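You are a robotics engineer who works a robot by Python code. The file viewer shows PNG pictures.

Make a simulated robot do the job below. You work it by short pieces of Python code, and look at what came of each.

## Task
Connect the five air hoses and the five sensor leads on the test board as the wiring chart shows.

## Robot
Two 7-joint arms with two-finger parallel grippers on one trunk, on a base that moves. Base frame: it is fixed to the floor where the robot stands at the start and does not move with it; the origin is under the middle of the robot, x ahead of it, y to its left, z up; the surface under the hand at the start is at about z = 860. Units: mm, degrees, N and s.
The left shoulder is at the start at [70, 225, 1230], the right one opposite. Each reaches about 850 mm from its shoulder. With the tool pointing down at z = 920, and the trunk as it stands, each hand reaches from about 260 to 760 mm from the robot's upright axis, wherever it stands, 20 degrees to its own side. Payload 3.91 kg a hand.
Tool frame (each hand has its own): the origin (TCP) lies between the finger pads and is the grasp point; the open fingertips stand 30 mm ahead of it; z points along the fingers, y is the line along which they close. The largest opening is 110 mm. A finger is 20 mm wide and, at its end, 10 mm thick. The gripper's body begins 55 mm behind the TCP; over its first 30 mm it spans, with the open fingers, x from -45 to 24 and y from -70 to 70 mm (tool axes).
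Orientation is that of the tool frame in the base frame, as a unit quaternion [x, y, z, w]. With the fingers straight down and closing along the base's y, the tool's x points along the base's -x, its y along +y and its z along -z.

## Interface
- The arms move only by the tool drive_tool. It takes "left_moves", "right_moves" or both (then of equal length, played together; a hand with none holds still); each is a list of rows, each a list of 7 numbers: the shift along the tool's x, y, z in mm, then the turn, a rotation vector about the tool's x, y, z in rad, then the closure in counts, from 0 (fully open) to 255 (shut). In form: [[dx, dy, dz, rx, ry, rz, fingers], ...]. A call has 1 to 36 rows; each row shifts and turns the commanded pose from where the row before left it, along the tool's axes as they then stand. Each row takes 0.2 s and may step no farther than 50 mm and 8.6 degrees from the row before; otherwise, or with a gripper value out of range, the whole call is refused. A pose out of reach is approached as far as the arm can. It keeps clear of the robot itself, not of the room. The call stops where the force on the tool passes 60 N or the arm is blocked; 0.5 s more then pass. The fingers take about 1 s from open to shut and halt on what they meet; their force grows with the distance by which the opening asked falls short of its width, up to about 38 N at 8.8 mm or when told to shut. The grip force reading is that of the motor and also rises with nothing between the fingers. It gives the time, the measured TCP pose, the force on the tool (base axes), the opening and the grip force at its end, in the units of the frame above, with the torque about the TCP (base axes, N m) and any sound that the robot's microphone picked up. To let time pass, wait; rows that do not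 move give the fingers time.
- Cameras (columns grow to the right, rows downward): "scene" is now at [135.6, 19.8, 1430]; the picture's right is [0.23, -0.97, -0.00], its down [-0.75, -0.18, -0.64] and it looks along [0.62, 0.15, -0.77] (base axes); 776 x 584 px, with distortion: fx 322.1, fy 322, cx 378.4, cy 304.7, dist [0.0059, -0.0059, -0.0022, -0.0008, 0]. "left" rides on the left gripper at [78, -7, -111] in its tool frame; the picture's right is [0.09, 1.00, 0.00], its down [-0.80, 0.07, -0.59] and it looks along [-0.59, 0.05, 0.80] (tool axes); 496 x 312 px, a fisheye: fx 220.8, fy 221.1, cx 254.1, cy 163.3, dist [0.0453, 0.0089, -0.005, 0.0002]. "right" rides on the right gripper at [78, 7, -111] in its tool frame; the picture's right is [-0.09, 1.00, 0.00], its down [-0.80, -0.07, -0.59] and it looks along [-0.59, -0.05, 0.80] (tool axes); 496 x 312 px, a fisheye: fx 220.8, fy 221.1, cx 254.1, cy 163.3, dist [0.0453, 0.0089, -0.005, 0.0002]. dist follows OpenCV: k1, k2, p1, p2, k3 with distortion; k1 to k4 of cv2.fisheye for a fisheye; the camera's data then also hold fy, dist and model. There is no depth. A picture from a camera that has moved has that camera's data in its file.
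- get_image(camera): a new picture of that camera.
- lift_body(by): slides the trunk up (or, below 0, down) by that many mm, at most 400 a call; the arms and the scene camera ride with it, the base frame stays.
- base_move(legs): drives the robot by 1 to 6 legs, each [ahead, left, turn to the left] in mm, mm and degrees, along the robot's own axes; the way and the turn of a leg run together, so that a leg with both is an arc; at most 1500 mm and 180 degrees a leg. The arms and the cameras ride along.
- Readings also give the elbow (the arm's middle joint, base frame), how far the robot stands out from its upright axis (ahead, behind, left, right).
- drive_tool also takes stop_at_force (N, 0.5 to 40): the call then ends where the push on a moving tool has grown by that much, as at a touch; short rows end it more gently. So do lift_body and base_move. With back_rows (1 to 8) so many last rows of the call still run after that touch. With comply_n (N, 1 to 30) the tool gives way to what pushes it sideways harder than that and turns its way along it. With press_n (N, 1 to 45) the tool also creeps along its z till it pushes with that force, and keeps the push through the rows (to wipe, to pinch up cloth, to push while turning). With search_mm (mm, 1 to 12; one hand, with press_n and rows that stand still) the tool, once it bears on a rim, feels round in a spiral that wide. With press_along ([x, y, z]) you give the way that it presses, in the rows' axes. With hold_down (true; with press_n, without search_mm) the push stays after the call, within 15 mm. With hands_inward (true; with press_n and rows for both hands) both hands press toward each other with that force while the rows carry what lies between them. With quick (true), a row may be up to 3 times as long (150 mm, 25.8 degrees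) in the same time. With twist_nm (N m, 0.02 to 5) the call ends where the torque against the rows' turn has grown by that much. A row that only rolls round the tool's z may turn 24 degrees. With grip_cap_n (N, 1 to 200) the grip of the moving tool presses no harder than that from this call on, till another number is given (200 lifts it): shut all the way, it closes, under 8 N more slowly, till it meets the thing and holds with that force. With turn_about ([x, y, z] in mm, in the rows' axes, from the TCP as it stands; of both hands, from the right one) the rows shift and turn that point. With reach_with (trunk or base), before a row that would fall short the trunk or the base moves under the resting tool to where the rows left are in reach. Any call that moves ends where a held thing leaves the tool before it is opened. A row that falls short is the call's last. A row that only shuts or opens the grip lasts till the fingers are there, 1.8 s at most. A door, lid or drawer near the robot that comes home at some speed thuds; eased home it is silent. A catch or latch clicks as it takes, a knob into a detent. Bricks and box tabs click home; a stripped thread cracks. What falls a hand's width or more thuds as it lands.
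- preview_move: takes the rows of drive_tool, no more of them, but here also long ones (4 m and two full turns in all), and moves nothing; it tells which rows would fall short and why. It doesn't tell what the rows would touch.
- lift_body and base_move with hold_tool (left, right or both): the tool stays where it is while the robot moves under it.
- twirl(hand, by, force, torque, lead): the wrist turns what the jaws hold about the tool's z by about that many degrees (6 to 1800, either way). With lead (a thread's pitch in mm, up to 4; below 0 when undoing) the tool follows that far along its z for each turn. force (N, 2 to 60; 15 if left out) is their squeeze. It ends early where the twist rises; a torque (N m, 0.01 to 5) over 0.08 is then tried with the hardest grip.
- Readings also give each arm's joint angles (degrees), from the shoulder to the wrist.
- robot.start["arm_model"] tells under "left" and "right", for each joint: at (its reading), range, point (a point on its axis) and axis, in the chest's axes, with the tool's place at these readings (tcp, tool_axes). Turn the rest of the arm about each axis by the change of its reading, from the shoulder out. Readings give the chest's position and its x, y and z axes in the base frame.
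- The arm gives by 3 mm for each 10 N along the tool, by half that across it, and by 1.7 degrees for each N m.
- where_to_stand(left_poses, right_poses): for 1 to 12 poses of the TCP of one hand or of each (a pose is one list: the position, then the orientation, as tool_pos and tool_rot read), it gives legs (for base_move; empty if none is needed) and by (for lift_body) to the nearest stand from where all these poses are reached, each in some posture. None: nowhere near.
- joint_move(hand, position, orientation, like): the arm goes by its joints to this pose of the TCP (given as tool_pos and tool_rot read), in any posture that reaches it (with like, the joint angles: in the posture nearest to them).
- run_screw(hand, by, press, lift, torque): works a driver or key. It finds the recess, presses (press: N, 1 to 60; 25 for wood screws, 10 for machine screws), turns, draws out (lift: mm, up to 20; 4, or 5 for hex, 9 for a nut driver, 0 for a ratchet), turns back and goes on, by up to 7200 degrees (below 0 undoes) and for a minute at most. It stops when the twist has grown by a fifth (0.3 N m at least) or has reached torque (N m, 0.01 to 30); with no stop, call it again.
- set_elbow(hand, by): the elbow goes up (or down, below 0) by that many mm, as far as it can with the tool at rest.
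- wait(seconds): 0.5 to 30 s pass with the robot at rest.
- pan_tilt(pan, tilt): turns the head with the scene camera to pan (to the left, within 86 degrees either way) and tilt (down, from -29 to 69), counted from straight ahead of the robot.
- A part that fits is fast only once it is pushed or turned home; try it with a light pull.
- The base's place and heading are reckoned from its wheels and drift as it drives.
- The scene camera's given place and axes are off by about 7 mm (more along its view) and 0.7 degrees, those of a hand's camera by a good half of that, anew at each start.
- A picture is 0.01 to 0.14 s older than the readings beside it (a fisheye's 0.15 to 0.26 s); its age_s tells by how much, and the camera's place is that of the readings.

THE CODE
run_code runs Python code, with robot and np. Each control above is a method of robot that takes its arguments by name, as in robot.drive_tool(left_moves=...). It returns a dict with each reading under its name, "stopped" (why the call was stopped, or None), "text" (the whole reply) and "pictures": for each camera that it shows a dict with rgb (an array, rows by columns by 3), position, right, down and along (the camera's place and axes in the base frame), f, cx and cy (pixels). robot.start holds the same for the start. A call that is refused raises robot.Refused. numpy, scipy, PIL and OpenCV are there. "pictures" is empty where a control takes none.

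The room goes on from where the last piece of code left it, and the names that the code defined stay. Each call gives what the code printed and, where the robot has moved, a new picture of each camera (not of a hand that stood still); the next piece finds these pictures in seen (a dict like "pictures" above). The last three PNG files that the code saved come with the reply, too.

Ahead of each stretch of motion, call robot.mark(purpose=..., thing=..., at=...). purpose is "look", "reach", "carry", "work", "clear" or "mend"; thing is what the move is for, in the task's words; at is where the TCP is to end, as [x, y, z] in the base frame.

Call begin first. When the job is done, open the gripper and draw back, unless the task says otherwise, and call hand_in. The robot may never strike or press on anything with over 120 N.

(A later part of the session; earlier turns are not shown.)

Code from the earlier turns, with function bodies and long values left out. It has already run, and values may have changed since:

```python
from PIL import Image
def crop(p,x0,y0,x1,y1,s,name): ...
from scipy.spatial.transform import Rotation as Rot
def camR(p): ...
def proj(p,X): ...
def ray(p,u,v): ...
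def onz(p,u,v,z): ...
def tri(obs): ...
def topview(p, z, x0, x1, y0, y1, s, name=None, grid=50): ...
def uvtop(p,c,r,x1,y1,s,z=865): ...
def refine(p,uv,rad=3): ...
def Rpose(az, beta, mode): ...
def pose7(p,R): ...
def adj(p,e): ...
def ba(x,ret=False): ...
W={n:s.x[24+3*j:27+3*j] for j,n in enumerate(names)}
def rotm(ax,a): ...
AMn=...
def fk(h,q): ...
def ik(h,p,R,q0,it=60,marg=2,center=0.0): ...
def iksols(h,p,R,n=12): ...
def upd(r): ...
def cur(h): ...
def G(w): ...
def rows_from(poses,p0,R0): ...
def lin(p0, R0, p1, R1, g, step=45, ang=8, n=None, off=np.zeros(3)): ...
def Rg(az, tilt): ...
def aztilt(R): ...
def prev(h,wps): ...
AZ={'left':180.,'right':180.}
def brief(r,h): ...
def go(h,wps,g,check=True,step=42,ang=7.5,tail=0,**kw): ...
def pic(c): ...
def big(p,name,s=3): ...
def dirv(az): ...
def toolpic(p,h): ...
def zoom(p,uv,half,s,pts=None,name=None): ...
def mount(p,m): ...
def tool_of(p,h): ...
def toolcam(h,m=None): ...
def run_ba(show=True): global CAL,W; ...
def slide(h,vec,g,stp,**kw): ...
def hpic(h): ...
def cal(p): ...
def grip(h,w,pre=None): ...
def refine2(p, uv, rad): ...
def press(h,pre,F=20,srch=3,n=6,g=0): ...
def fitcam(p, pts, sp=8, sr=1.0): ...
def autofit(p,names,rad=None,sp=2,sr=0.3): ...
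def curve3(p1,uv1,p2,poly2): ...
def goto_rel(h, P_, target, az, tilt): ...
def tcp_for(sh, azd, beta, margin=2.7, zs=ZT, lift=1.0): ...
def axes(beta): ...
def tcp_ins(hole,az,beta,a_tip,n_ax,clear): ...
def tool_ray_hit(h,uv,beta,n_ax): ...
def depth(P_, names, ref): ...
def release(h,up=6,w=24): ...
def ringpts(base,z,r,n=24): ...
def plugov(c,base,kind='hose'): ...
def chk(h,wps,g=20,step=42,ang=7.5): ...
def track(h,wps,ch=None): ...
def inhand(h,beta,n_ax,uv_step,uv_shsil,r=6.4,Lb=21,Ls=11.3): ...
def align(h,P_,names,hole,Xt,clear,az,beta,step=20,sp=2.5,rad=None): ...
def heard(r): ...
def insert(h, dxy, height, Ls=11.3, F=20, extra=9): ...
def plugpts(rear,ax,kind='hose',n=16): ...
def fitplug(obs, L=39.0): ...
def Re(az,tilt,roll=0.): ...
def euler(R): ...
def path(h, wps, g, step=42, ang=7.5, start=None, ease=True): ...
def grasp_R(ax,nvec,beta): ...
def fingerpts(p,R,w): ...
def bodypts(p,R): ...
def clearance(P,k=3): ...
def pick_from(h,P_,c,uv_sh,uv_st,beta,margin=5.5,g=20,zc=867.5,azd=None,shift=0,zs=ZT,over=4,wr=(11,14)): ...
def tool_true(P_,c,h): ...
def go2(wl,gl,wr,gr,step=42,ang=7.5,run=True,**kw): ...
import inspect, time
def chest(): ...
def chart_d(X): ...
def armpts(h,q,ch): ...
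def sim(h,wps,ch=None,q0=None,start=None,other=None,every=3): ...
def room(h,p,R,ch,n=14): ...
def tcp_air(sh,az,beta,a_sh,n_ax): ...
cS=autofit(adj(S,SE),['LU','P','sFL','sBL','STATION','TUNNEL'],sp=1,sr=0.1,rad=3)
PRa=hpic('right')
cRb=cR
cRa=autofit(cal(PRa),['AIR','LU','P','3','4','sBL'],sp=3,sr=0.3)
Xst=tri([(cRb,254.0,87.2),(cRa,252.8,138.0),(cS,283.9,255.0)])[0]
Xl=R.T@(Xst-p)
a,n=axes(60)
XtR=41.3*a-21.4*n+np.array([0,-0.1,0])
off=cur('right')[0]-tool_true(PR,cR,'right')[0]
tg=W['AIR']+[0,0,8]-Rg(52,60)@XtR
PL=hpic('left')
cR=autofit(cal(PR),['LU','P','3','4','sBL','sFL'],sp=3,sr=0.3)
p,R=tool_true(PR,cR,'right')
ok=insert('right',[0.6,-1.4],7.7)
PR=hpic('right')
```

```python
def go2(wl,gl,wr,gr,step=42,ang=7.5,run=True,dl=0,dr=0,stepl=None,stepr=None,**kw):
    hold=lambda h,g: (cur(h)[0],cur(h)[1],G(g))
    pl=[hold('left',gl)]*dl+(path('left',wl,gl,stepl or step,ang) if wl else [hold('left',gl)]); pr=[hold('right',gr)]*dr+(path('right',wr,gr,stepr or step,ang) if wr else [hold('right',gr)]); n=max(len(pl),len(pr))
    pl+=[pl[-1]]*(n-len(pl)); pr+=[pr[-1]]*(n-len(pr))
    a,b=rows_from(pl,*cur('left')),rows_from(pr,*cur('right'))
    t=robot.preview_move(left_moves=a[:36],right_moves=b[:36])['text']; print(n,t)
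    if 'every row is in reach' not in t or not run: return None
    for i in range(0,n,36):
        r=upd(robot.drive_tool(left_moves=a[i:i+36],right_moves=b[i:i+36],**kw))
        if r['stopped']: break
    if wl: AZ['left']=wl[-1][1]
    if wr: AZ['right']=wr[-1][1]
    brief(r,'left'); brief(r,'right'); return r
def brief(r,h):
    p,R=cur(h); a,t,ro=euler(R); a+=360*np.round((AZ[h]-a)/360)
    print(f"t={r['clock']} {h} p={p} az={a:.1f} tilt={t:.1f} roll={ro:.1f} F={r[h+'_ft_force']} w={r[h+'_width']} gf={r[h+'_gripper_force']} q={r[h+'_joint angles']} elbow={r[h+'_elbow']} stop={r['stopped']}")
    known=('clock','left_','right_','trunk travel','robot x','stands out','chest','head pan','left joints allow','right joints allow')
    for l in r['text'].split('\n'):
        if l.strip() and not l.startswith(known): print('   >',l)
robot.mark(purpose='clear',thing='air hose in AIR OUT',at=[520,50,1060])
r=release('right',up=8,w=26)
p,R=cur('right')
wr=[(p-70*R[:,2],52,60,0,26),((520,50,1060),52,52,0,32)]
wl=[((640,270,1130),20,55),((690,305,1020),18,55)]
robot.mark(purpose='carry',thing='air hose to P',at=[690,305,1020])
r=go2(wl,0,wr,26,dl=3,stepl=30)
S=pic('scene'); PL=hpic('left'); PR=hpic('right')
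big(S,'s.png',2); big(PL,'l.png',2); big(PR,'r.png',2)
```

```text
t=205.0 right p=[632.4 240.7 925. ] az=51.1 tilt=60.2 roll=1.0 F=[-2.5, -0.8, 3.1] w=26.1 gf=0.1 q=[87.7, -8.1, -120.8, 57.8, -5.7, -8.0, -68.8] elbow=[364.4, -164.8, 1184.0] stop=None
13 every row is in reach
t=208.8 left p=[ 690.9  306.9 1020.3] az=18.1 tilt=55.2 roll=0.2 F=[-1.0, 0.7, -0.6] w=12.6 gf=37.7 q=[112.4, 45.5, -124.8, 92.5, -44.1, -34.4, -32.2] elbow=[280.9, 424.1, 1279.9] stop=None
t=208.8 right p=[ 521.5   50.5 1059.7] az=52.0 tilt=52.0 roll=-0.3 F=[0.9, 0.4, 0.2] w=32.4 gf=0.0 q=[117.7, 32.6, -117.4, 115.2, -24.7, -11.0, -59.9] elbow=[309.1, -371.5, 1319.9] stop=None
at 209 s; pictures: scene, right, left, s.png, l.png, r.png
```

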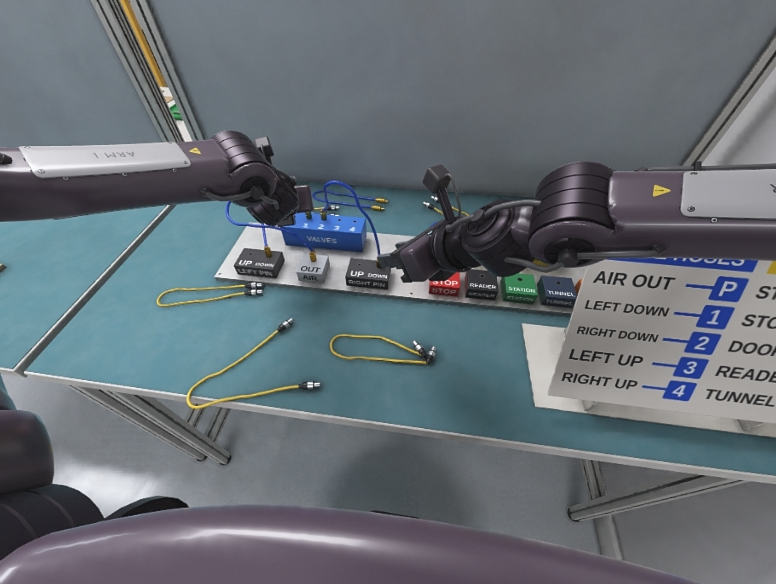

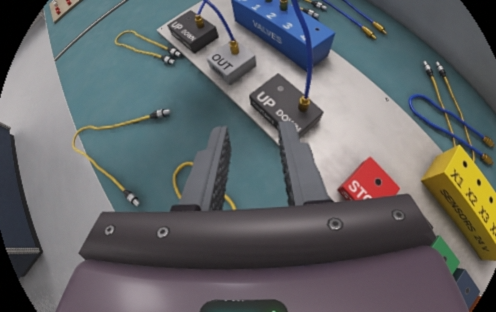

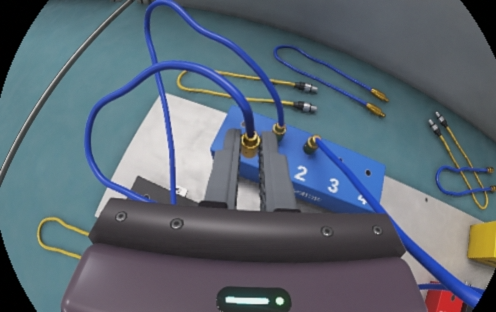

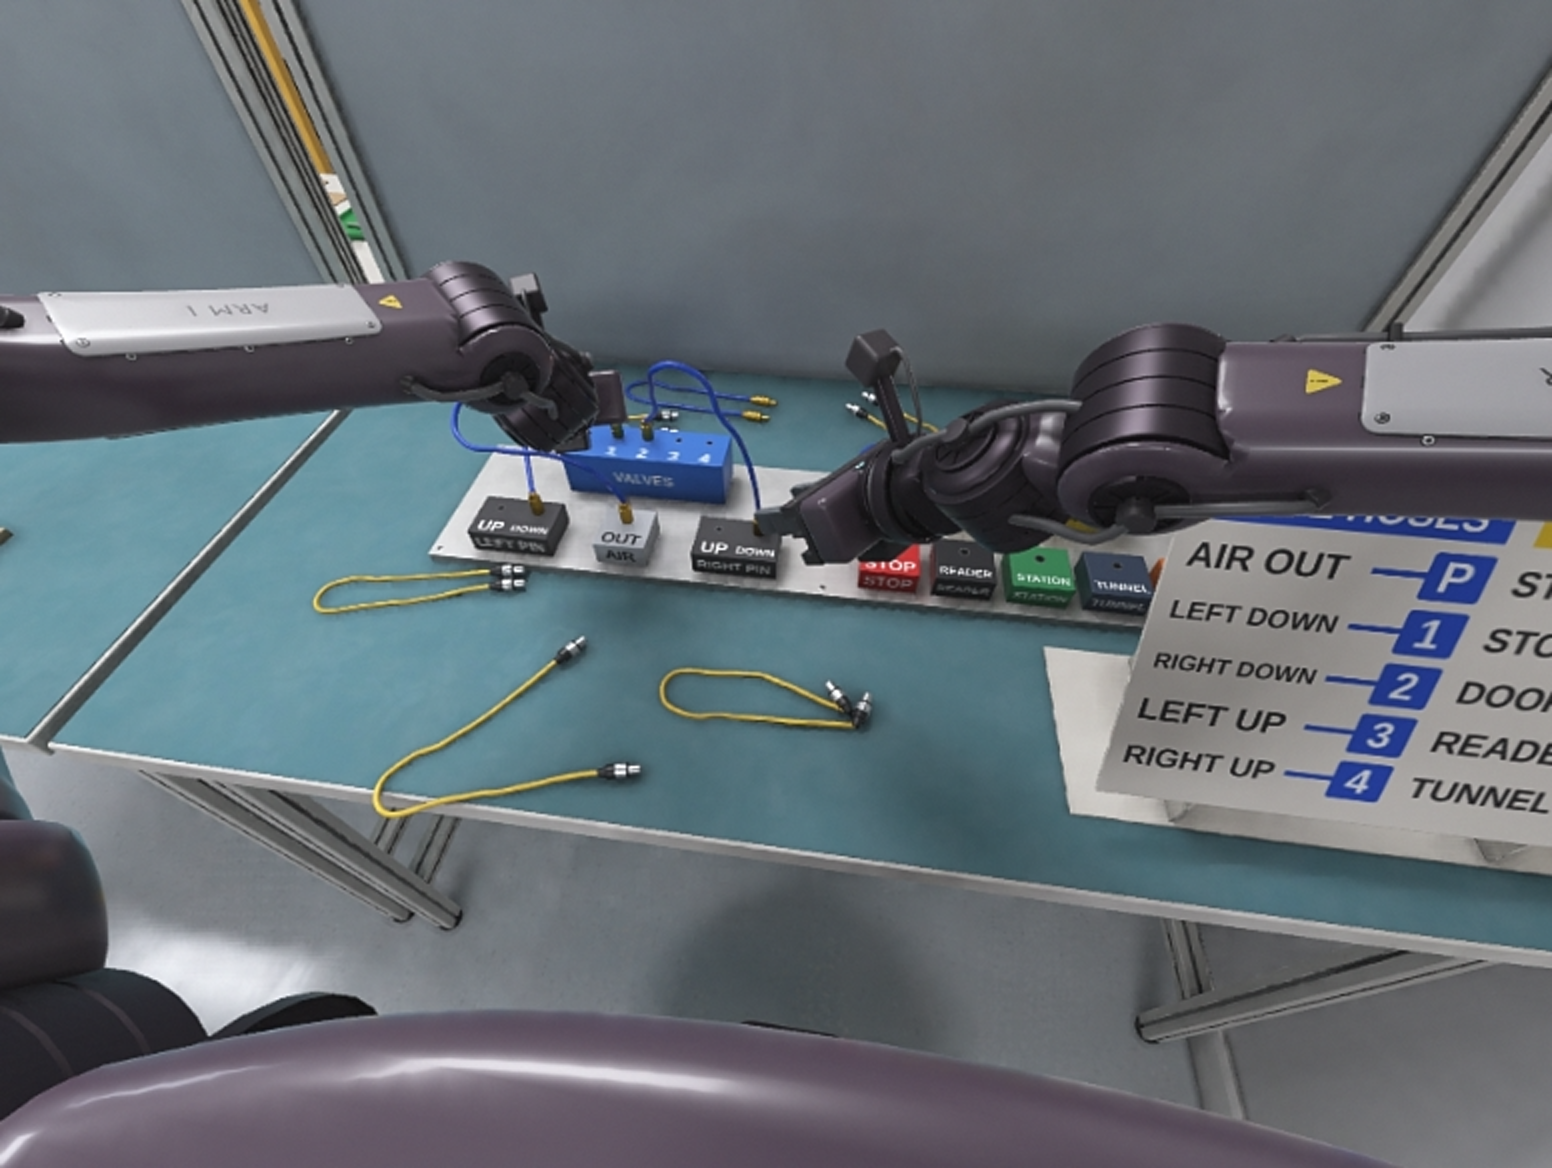

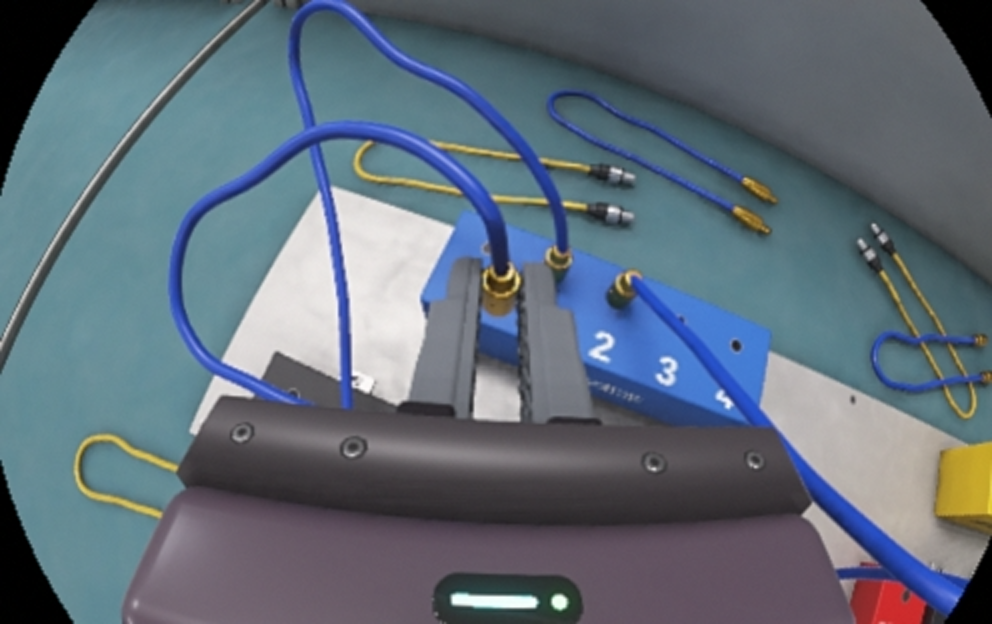

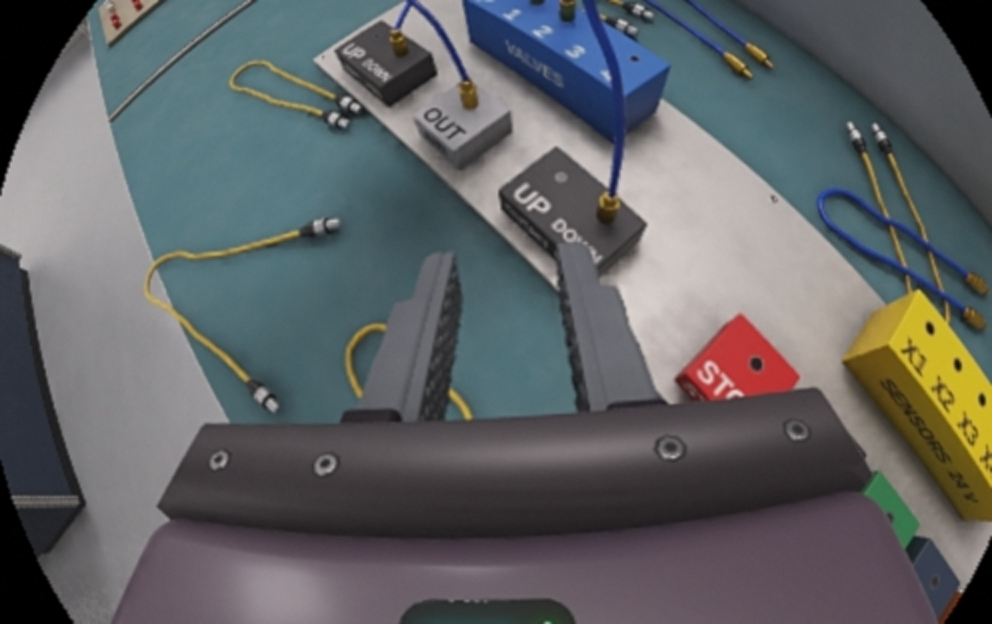

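```python
cL=autofit(cal(PL),['4','sBL','sBM','LU','P'],sp=3,sr=0.3)
zoom(PL,(250,145),24,16,None,'z.png'); print(tool_true(PL,cL,'left')[0],cur('left')[0])
PLh4,cLh4=PL,cL; PRh,cRh=PR,autofit(cal(PR),['RU','4','STOP','X1','X2','X3','sBM','sFL','LU'],sp=3,sr=0.3); Sh=S
```

```text
cam fix [-0.64 -0.25  0.2  -0.07 -0.23 -0.11] res [0.2, 2.5, 0.1, 2.0, 0.5]
[ 689.28642796  305.7690676  1019.99544691] [ 690.9  306.9 1020.3]
  cam fix [ 1.2  -3.37  1.34  0.37  0.26 -0.07] res [0.2, 0.2, 0.0, 0.1, 0.1, 1.4, 0.5, 0.2]
at 209 s; pictures: z.png
```

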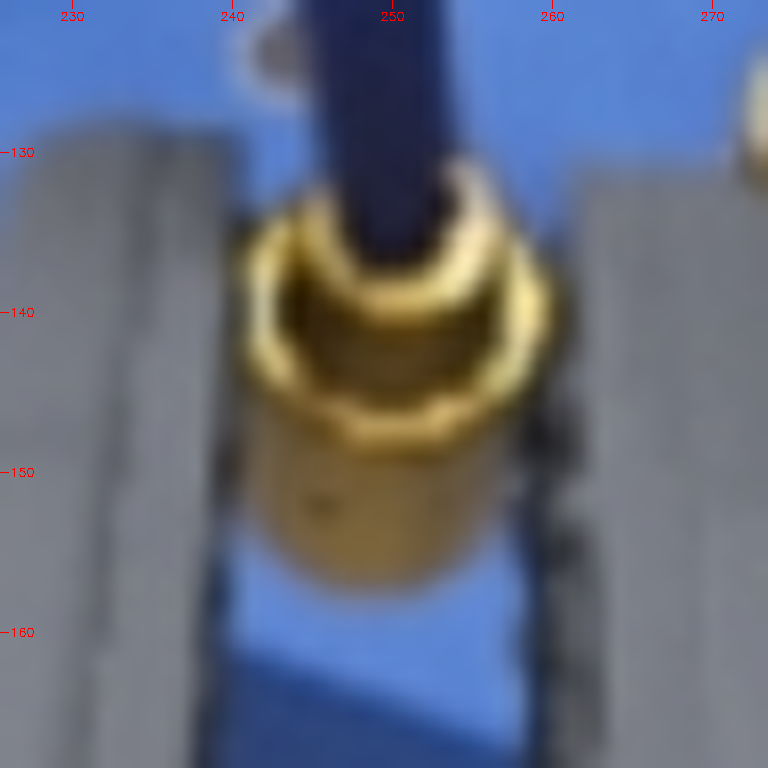

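```python
Xs,XtL=inhand('left',55,-23.3,(250.3,139.8),(248.6,157.8)); print(Xs,XtL)
off=cur('left')[0]-tool_true(PL,cL,'left')[0]
tg=W['P']+[0,0,8]-Rg(16,55)@XtL; print(tg,off)
robot.mark(purpose='carry',thing='air hose to P',at=[float(v) for v in np.round(tg)])
r=go('left',[(tg+off+[-14,-3,8],16,55),(tg+off,16,55)],0,step=25)
PL=hpic('left')
cL=autofit(cal(PL),['4','3','sBM','P'],sp=3,sr=0.2)
p,R=tool_true(PL,cL,'left'); print('tip-hole',p+R@XtL-W['P'])
big(PL,'l.png',2); zoom(PL,(250,150),32,12,proj(cL,W['P']),'z.png');
```

```text
step a=14.1 y=0.6; shoulder a=33.8 y=0.8; body 19.7
[-14.85545696   0.7         38.84595086] [-24.11187506   0.7         45.32736459]
[738.07254847 327.02862309 986.54329059] [1.61357204 1.1309324  0.30455309]
t=210.1 left p=[739.1 326.8 984.2] az=16.2 tilt=54.7 roll=0.1 F=[0.1, 0.5, -0.9] w=12.6 gf=37.5 q=[103.9, 42.2, -123.2, 78.3, -33.6, -28.7, -42.5] elbow=[299.1, 414.9, 1250.7] stop=None
  cam fix [ 2.34 -1.32 -4.12 -0.12 -0.06 -0.18] res [0.2, 0.6, 0.6, 0.4]
tip-hole [ 3.41524867 -2.10269113  3.71782046]
at 210 s; pictures: scene, left, l.png, z.png
```

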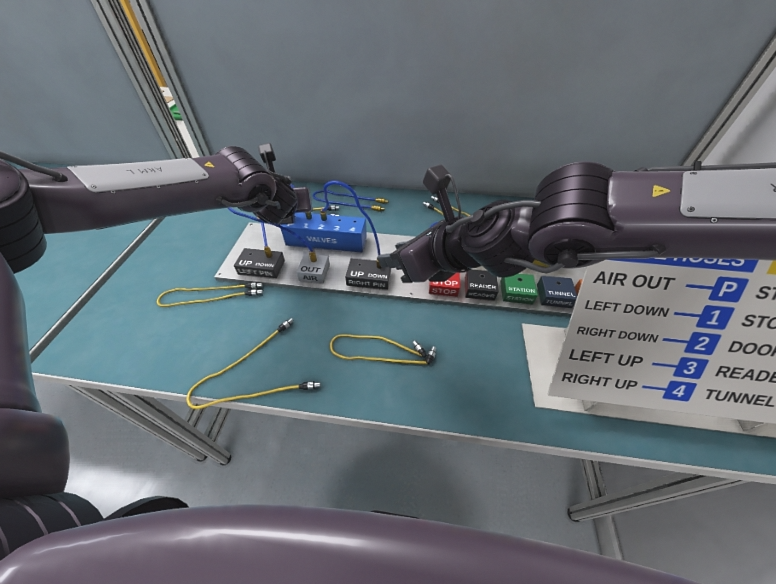

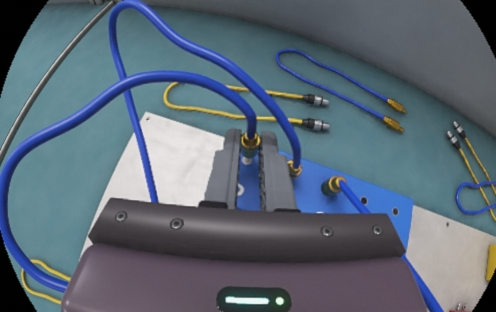

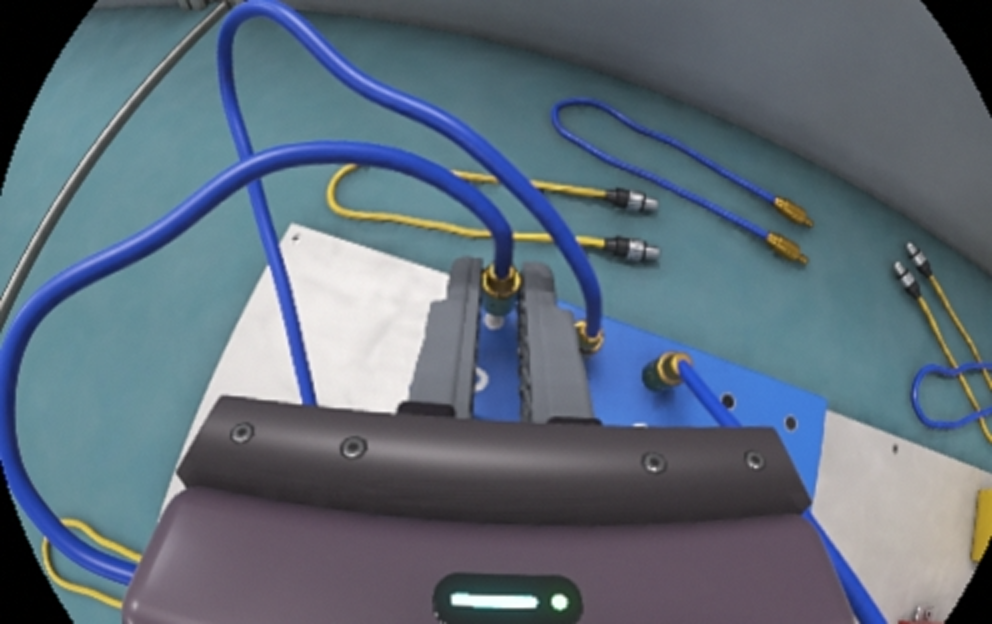

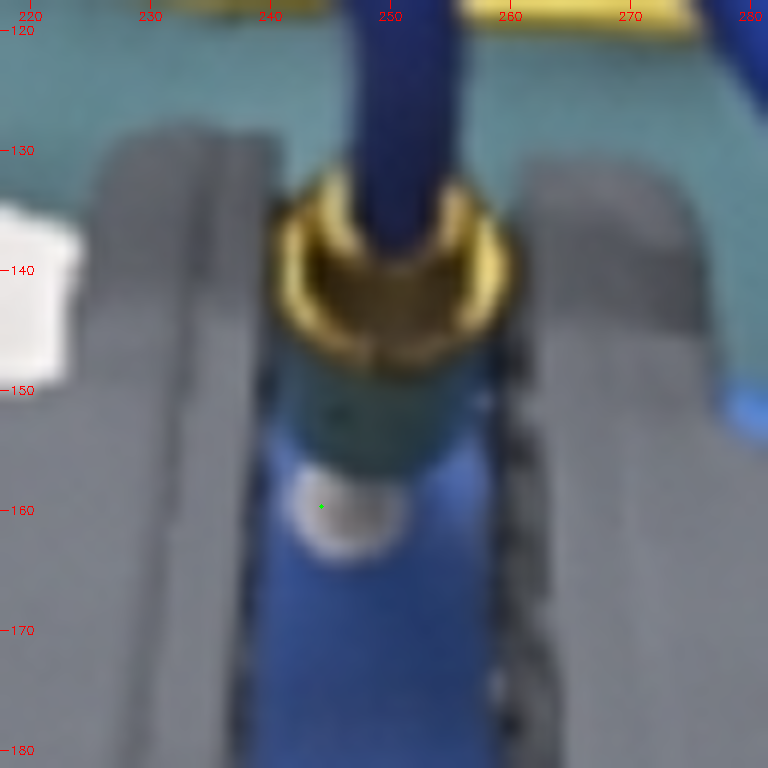

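```python
PL=hpic('left'); c_=cal(PL)
ims=[zoom(PL,proj(c_,W[n]),12,16,proj(c_,W[n])) for n in ['P','3','4','sBM','sBL']]
Image.fromarray(np.hstack(ims)).save('z.png')
for n in ['3','4','sBM','sBL']: print(n,proj(c_,W[n]),refine2(PL,proj(c_,W[n]),6 if n[0]!='s' else 3))
print(tool_of(PL,'left')[0],cur('left')[0])
```

```text
3 [362.9223147  199.45631814] [363.50306454 200.27746313]
4 [394.15374518 210.37643504] [394.90899591 211.18787287]
sBM [447.0252173  223.31994776] [447.20364946 223.9684143 ]
sBL [149.13570056 117.92403414] [147.19681522 118.52170385]
[739.00561438 326.69264401 986.37290666] [739.1 326.8 984.2]
at 210 s; pictures: z.png
```

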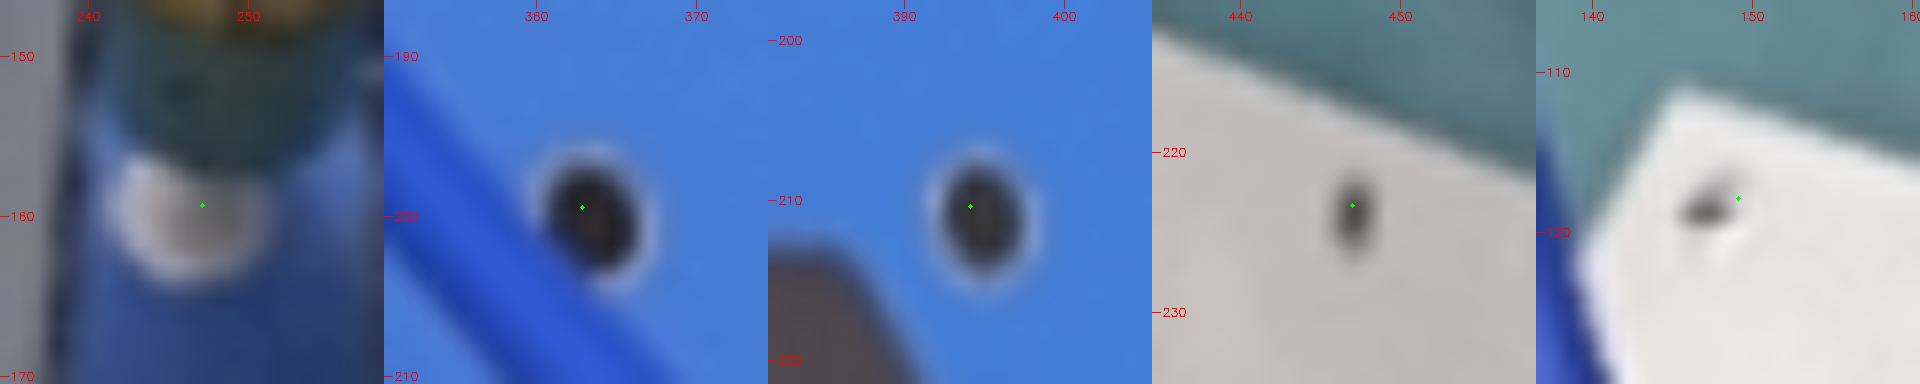

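```python
cL=fitcam(c_,[(W['P'],246.4,159.5),(W['3'],363.5,200.1),(W['4'],394.9,211.1),(W['sBM'],447.2,223.9),(W['sBL'],147.6,118.2)],sp=2,sr=0.15)
p,R=tool_true(PL,cL,'left'); e=p+R@XtL-W['P']; print('tip-hole',e)
robot.mark(purpose='work',thing='air hose into P',at=[739,327,965])
ok=insert('left',-e[:2],e[2]); print(ok)
PL=hpic('left'); zoom(PL,(250,150),32,12,None,'z.png');
```

```text
cam fix [ 0.98 -0.13 -1.95 -0.07 -0.07 -0.05] res [0.2, 0.2, 0.1, 0.3, 0.3]
tip-hole [ 2.02716377 -0.58839441  5.90868499]
t=212.3 left p=[736.8 326.9 973.3] az=16.4 tilt=55.2 roll=0.1 F=[-0.9, 0.9, 3.6] w=12.6 gf=37.9 q=[102.6, 42.1, -123.6, 78.2, -32.1, -29.7, -42.7] elbow=[301.7, 416.2, 1247.4] stop=None
tip depth 5.0
t=214.4 left p=[737.4 327.2 963.9] az=16.8 tilt=56.2 roll=-0.2 F=[-2.5, 3.0, 16.0] w=12.6 gf=38.0 q=[101.0, 41.7, -124.0, 77.5, -29.5, -30.8, -43.2] elbow=[304.2, 414.3, 1240.4] stop=None
   > heard: snap
tip depth 14.4
True
at 214 s; pictures: scene, left, z.png
```

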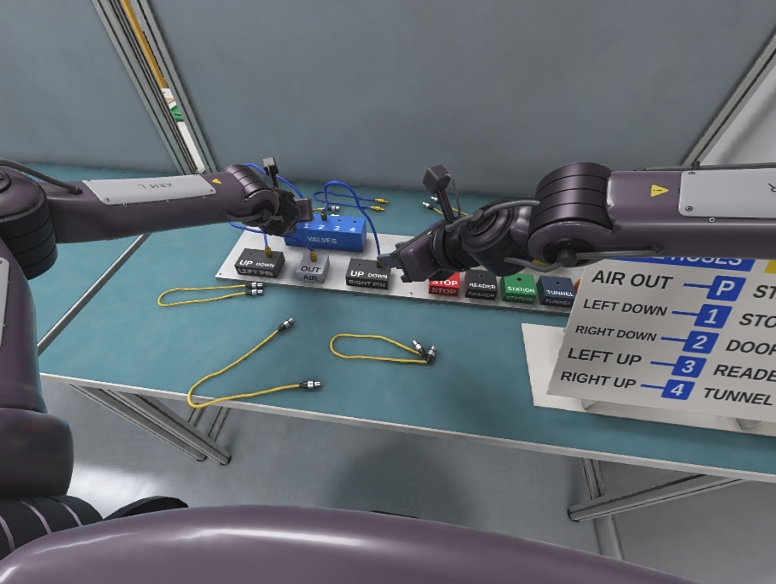

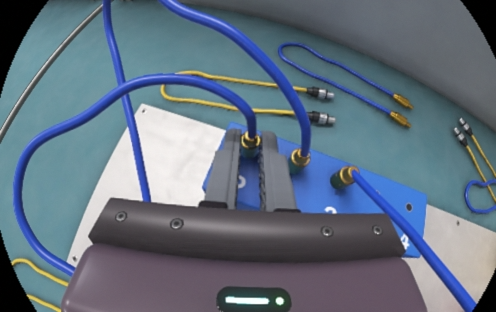

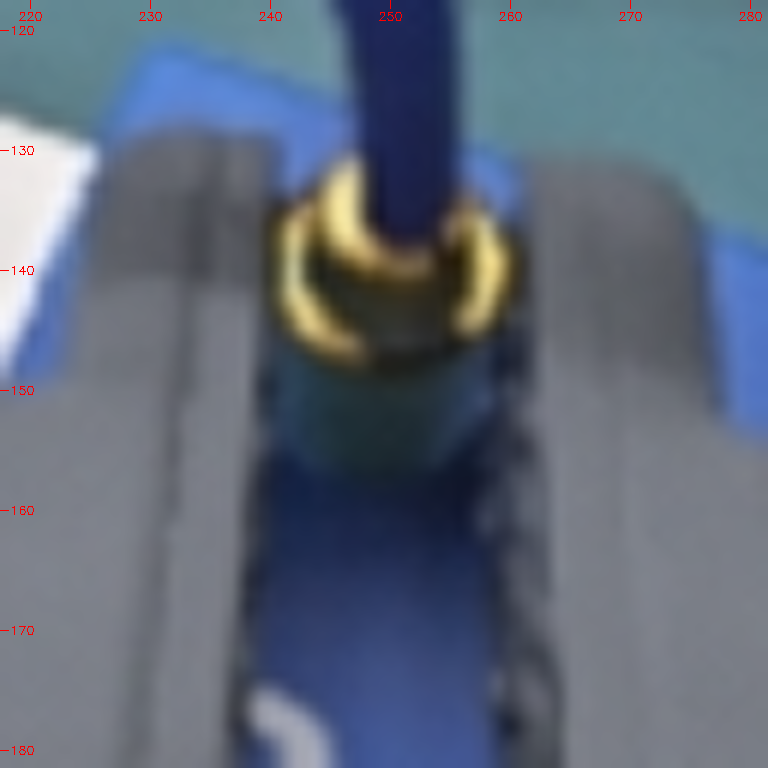

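```python
PLp=PL; cLp=fitcam(cal(PL),[(W['4'],*refine2(PL,proj(cal(PL),W['4']),6)),(W['sBM'],*refine2(PL,proj(cal(PL),W['sBM']),3)),(W['sBL'],*refine2(PL,proj(cal(PL),W['sBL']),3))],sp=2,sr=0.2)
a=topview(cLp,867.5,800,1020,40,500,3,None); b=topview(cLh4,867.5,800,1020,40,500,3,None)
Image.fromarray(np.vstack([a,b])).save('z.png')
a=topview(cRh,867.5,780,1020,-300,60,3.5,None); b=topview(cLh4,867.5,780,1020,-300,60,3.5,None)
Image.fromarray(np.vstack([a,b])).save('z2.png')
```

```text
cam fix [ 0.71 -0.06 -0.4  -0.06 -0.09 -0.15] res [0.2, 0.2, 0.1]
at 214 s; pictures: z.png, z2.png
```

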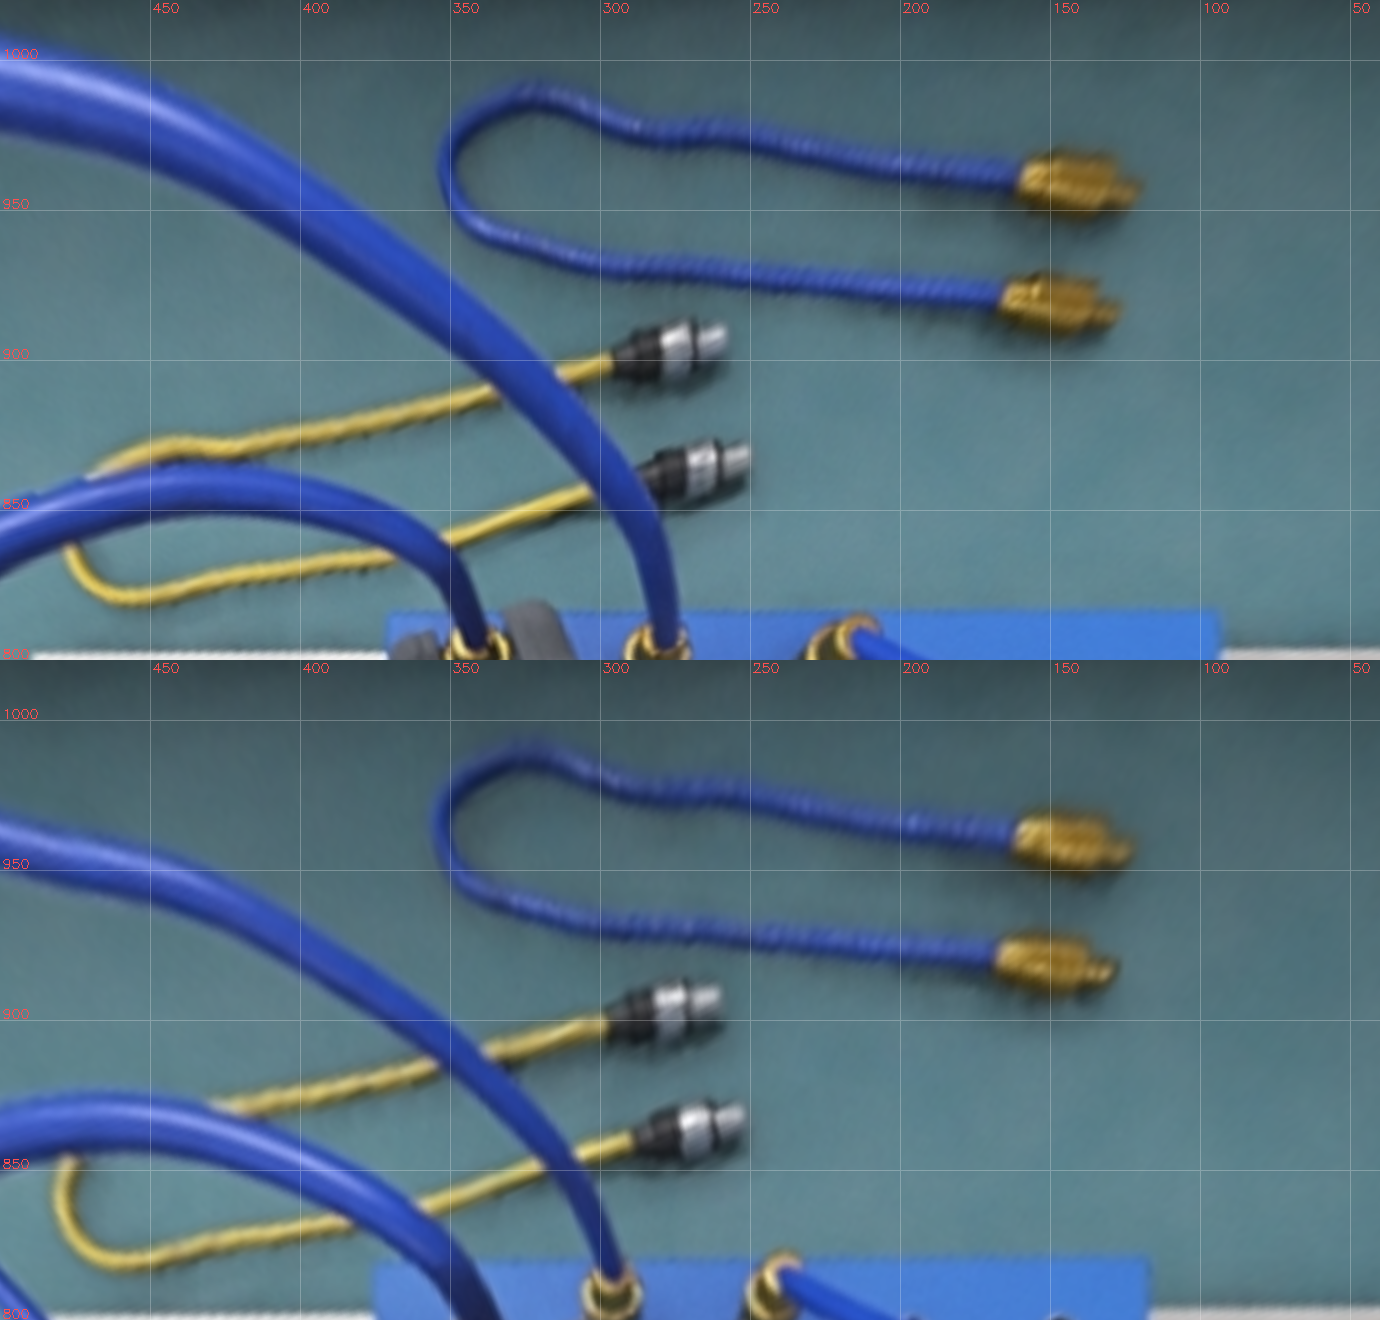

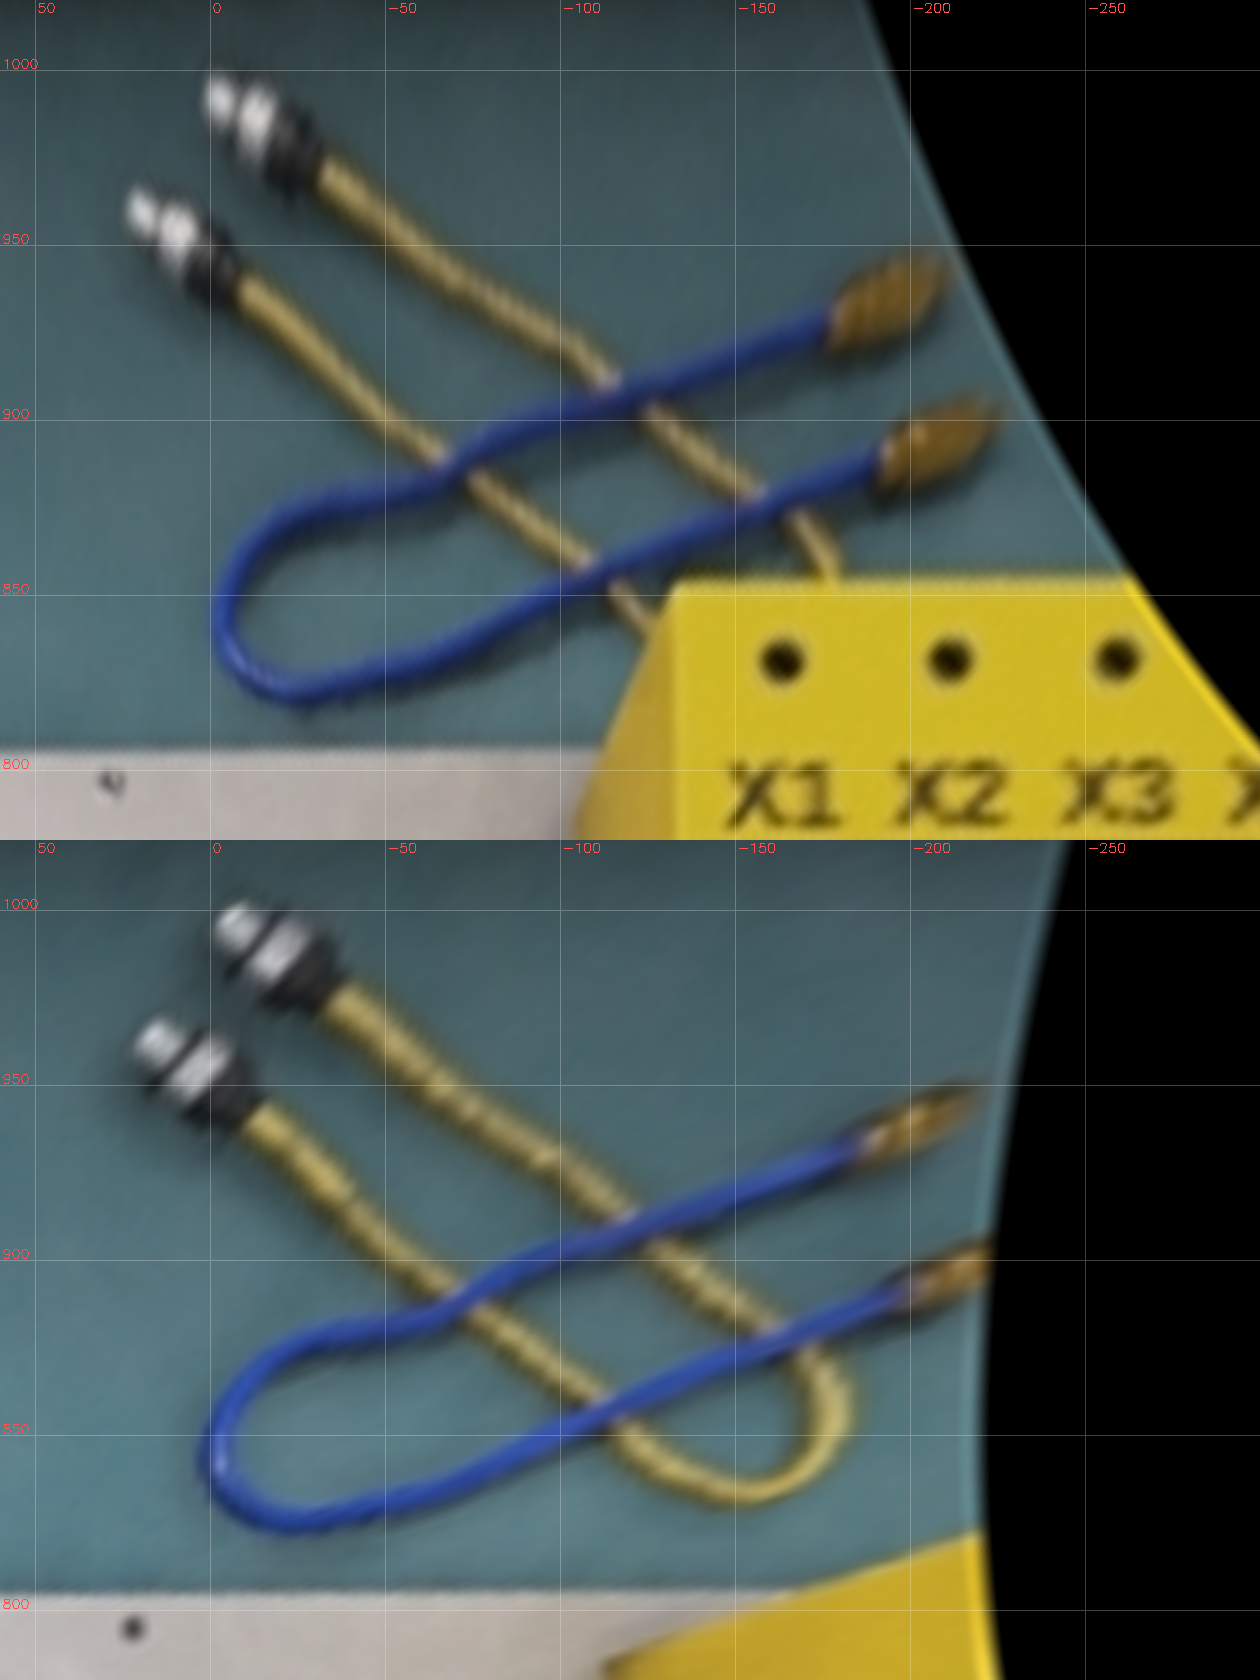

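```python
print([l for l in r['text'].split('\n') if l.startswith(('trunk','robot x','stands','chest'))])
def pose(p,az,t,ro=0): return [float(v) for v in p]+[float(v) for v in Rot.from_matrix(Re(az,t,ro)).as_quat()]
def ins(hole,az,beta=55): return W[hole]+[0,0,30]-22*dirv(az)
Lp={'H4tail':((921,166,892),82,-35),'LU-30':(ins('LU',-30),-30,55),'LU-70':(ins('LU',-70),-70,55),'RU-10':(ins('RU',-10),-10,60),'Y4':((896,298,892),103,-35),'H5':((926,-172,892),112,-35)}
Rp={'H5':((926,-172,892),112,-35),'3':(ins('3',90),90,58),'4':(ins('4',90),90,55),'RU':(ins('RU',15),15,60),'Y5':((935,-15,892),-127,-35),'H4tail':((921,166,892),82,-35)}
for h,D in(('left',Lp),('right',Rp)):
    for k,v in D.items():
        o=robot.where_to_stand(**{h+'_poses':[pose(*v)]}); print(h,k,{a:o[a] for a in o if a in('legs','by')} if o else None)
```

```text
['trunk travel left (down, up): [-702.0, 238.0]', 'robot x, y, heading: [0.9, 0.1, -0.0]', 'stands out: [773.0, 265.0, 494.0, 444.0]', 'chest position: [6.3, 2.0, 1205.4]', 'chest axes: [[1.0, 0.0, -0.0047], [0.0, 1.0, -0.0009], [0.0047, 0.0009, 1.0]]']
left H4tail {'legs': [[300.0, 0.0, 0.0], [0.0, 0.0, -15.0]], 'by': -100.0}
left LU-30 {'legs': [], 'by': 0.0}
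left LU-70 {'legs': [[75.0, 75.0, 0.0]], 'by': -100.0}
left RU-10 {'legs': [], 'by': 0.0}
left Y4 {'legs': [[300.0, 150.0, 0.0]], 'by': 0.0}
left H5 {'legs': [[300.0, -75.0, 0.0], [0.0, 0.0, -15.0]], 'by': 0.0}
right H5 {'legs': [[300.0, 75.0, 0.0]], 'by': -100.0}
right 3 {'legs': [[225.0, 75.0, 0.0]], 'by': 0.0}
right 4 {'legs': [[225.0, 75.0, 0.0]], 'by': 0.0}
right RU {'legs': [], 'by': -100.0}
right Y5 {'legs': [[300.0, 75.0, 0.0]], 'by': 0.0}
right H4tail {'legs': [[300.0, 300.0, 0.0], [0.0, 0.0, 30.0]], 'by': 0.0}
at 214 s; pictures: scene
```

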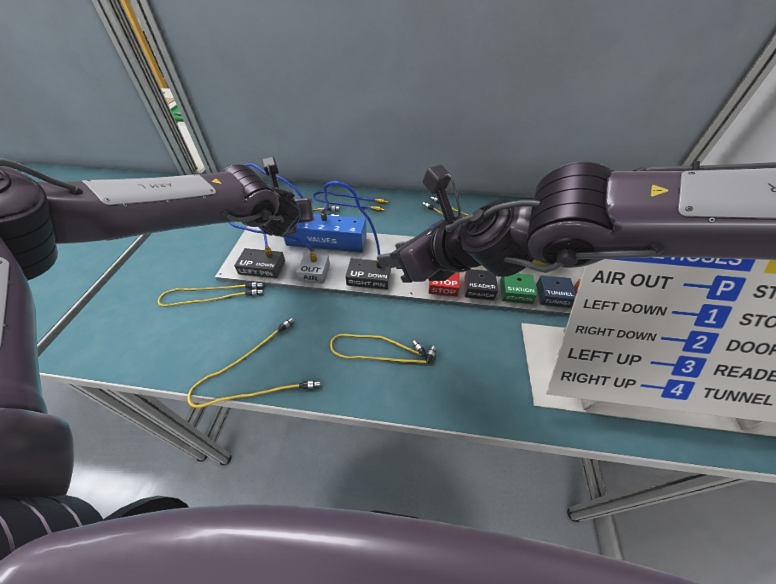

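```python
def brot(a,th):
    K=np.zeros(a.shape[:-1]+(3,3)); K[...,0,1]=-a[...,2];K[...,0,2]=a[...,1];K[...,1,0]=a[...,2];K[...,1,2]=-a[...,0];K[...,2,0]=-a[...,1];K[...,2,1]=a[...,0]
    return np.eye(3)+np.sin(th)[...,None,None]*K+(1-np.cos(th))[...,None,None]*(K@K)
def bfk(h,q):
    m=AMn[h]; N=len(q); R=np.tile(np.eye(3),(N,1,1)); t=np.zeros((N,3)); P=[];A=[]
    for i in range(7):
        p=R@m['pt'][i]+t; a=R@m['ax'][i]; a/=np.linalg.norm(a,axis=1)[:,None]; P.append(p);A.append(a)
        M=brot(a,np.radians(q[:,i]-m['at'][i])); R=M@R; t=(M@(t-p)[...,None])[...,0]+p
    return R@m['tcp']+t,R@m['R'],np.stack(P,1),np.stack(A,1)
def bik(h,p,R,q,it=60,center=1.0):
    m=AMn[h]; lo=m['rg'][:,0]+1; hi=m['rg'][:,1]-1; q=np.clip(q,lo,hi)
    for k in range(it):
        x,Rc,P,A=bfk(h,q); e=np.c_[p-x,200*Rot.from_matrix(R@Rc.transpose(0,2,1)).as_rotvec()]; n=np.linalg.norm(e,axis=1)
        J=np.concatenate([np.cross(A,x[:,None]-P),200*A],2).transpose(0,2,1); ee=e*np.minimum(1,100/np.maximum(n,1e-9))[:,None]; free=np.ones(q.shape)
        for _ in range(2):
            Jf=J*free[:,None,:]; Ji=Jf.transpose(0,2,1)@np.linalg.inv(Jf@Jf.transpose(0,2,1)+25*np.eye(6)); dq=np.degrees((Ji@ee[...,None])[...,0])
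            if center and k<it-10:
                u=(q-(lo+hi)/2)/((hi-lo)/2); g=-center*u**7*10*free; dq+=((np.eye(7)-Ji@Jf)@g[...,None])[...,0]*free
            free=free*~(((q+dq>hi)&(q>=hi-1e-6))|((q+dq<lo)&(q<=lo+1e-6)))
        q=np.clip(q+dq,lo,hi)
    return q,n
def Rz(d): return rotm([0,0,1],np.radians(d))
def reach(h,ps,bases,seeds=None):
    # bases: (x,y,heading,chest z); gives margin, chart room, wall room, elbow, q for each base
    m=AMn[h]; p,R=np.array(ps[0],float),Re(*ps[1:]); B=np.array(bases,float)
    seeds=np.array([[130,40,-120,90,-70,20,j7] for j7 in(-120,0,120)]+[[95,30,-110,70,-20,-20,j7] for j7 in(-120,0,120)]) if seeds is None else np.array(seeds,float)
    RB=np.array([Rz(b[2]) for b in B]); ch=np.c_[B[:,:2],B[:,3]]+RB@np.array([10,1.6,-2]); ns=len(seeds)
    pl=((p-ch)[:,None]@RB)[:,0]; Rl=RB.transpose(0,2,1)@R
    q,e=bik(h,np.repeat(pl,ns,0),np.repeat(Rl,ns,0),np.tile(seeds,(len(B),1)).astype(float))
    mg=np.minimum(q-m['rg'][:,0],m['rg'][:,1]-q).min(1); mg=np.where(e<1.5,mg,-e).reshape(-1,ns); i=mg.argmax(1); q=q.reshape(-1,ns,7)[np.arange(len(B)),i]; mg=mg.max(1)
    x,Rc,P,A=bfk(h,q); Pw=(RB[:,None]@P[...,None])[...,0]+ch[:,None]; t=np.linspace(0,1,8)[None,:,None]; w=p-110*R[:,2]
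    X=np.concatenate([Pw[:,1,None]*(1-t)+Pw[:,3,None]*t,Pw[:,3,None]*(1-t)+Pw[:,5,None]*t,Pw[:,5,None]*(1-t)+w*t],1); rad=np.r_[[58]*8,[48]*8,[45]*8]
    dc=(chart_d(X.reshape(-1,3)).reshape(len(B),-1)-rad).min(1); dw=(1012-X[...,0]-rad).min(1)
    return mg,dc,dw,Pw[:,3],q
def table(tasks,bases):
    out=[reach(h,v,bases) for h,k,v in tasks]
    print(' '*24+''.join(f'{h[0].upper()+":"+k:>11}' for h,k,v in tasks))
    for i,b in enumerate(bases): print(f'{str(b):24}'+''.join(f'{o[0][i]:6.0f}/{min(o[1][i],999):<4.0f}' for o in out))
    return out
tasks=[('left',k,Lp[k]) for k in('H4tail','LU-30','LU-70','RU-10','Y4')]+[('right',k,Rp[k]) for k in('H5','3','4','RU','Y5')]
bases=[(x,y,hd,z) for x in(240,300) for y in(0,75,150) for hd in(0,-12) for z in(1205,1290)]
t0=time.time(); o=table(tasks,bases); print(time.time()-t0)
```

```text
L:H4tail    L:LU-30    L:LU-70    L:RU-10       L:Y4       R:H5        R:3        R:4       R:RU       R:Y5
(240, 0, 0, 1205)           11/402     23/420     21/420     -4/334     27/420     19/-58     36/-58     41/-53     21/-58     39/-52 
(240, 0, 0, 1290)           -7/376     33/439     20/439     13/334     25/438     24/-48     32/-4      38/1       24/-32     34/-0  
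(240, 0, -12, 1205)         24/386     19/386     30/386    -34/334     26/386      4/-38     16/-58     22/-54     17/-58     11/-55 
(240, 0, -12, 1290)         26/395     33/403     41/403      9/334     36/403    -49/14      12/-15     18/-7      14/-44     -2/-13 
(240, 75, 0, 1205)          15/458     12/489     31/489      4/334     31/489     21/-40     48/-47     52/-38     21/-58     39/-44 
(240, 75, 0, 1290)          -6/429     23/506     29/506     16/334     37/506     34/-33     45/-4      47/1       28/2       44/-1  
(240, 75, -12, 1205)        27/456     14/456     28/457    -28/296     30/456     16/-17     29/-50     34/-42     28/-58     22/-41 
(240, 75, -12, 1290)        29/460     22/472     37/472     12/334     39/472    -11/67      25/-12     30/-5      21/-3      13/16  
(240, 150, 0, 1205)         13/503      4/560     26/560     12/334     34/560     26/-6      51/-53     49/-47     10/-42     39/-42 
(240, 150, 0, 1290)        -47/466     16/574     34/574     24/334     39/574     39/5       46/-1      46/7       21/67      46/5   
(240, 150, -12, 1205)       30/525      3/528     22/528      5/334     34/528     24/17      40/-46     45/-47     17/-26     30/-1  
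(240, 150, -12, 1290)       27/514     14/542     31/542     16/334     42/542     -2/63      36/-8      41/-1      17/236     17/47  
(300, 0, 0, 1205)           26/401     18/401     28/401    -32/334     28/401      8/-58     40/-43     46/-46     11/-58     40/-44 
(300, 0, 0, 1290)           31/416     28/417     24/417      9/334     35/417     20/-58     37/4       43/9       19/-26     46/11  
(300, 0, -12, 1205)         24/370     20/370     23/370    -67/334     31/370     16/-58     23/-47     28/-49     16/-58     28/-50 
(300, 0, -12, 1290)         31/385     27/385     38/385      6/334     38/385     16/-45     20/-11     26/-4      11/-35     24/-12 
(300, 75, 0, 1205)          29/472      6/472     28/472     -7/334     32/472     11/-58     44/-55     40/-48     12/-40     40/-43 
(300, 75, 0, 1290)          33/483     18/486     27/486     12/334     38/486     23/-53     48/6       48/9       18/9       47/10  
(300, 75, -12, 1205)        28/443      9/443     20/443   -129/328     32/443     17/-50     36/-58     41/-50     20/-57     38/-51 
(300, 75, -12, 1290)        34/456     20/456     35/456      3/334     43/456     25/-47     33/-5      38/-0      20/177     34/-10 
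(300, 150, 0, 1205)         32/535    -12/545     17/545      8/334     35/545     15/-39     38/-44     36/-49      5/118     40/-43 
(300, 150, 0, 1290)         29/535     10/557     27/557     16/334     41/557     28/-26     46/6       43/11      16/48      47/10  
(300, 150, -12, 1205)       32/516     -9/516     14/516      1/334     35/516     22/-15     48/-42     47/-50     10/-46     39/-36 
(300, 150, -12, 1290)       37/528     11/528     24/528      5/334     44/528     33/-10     44/-6      44/1       22/46      41/-2  
0.8849782943725586
at 214 s; pictures: none, as the robot has not moved
```

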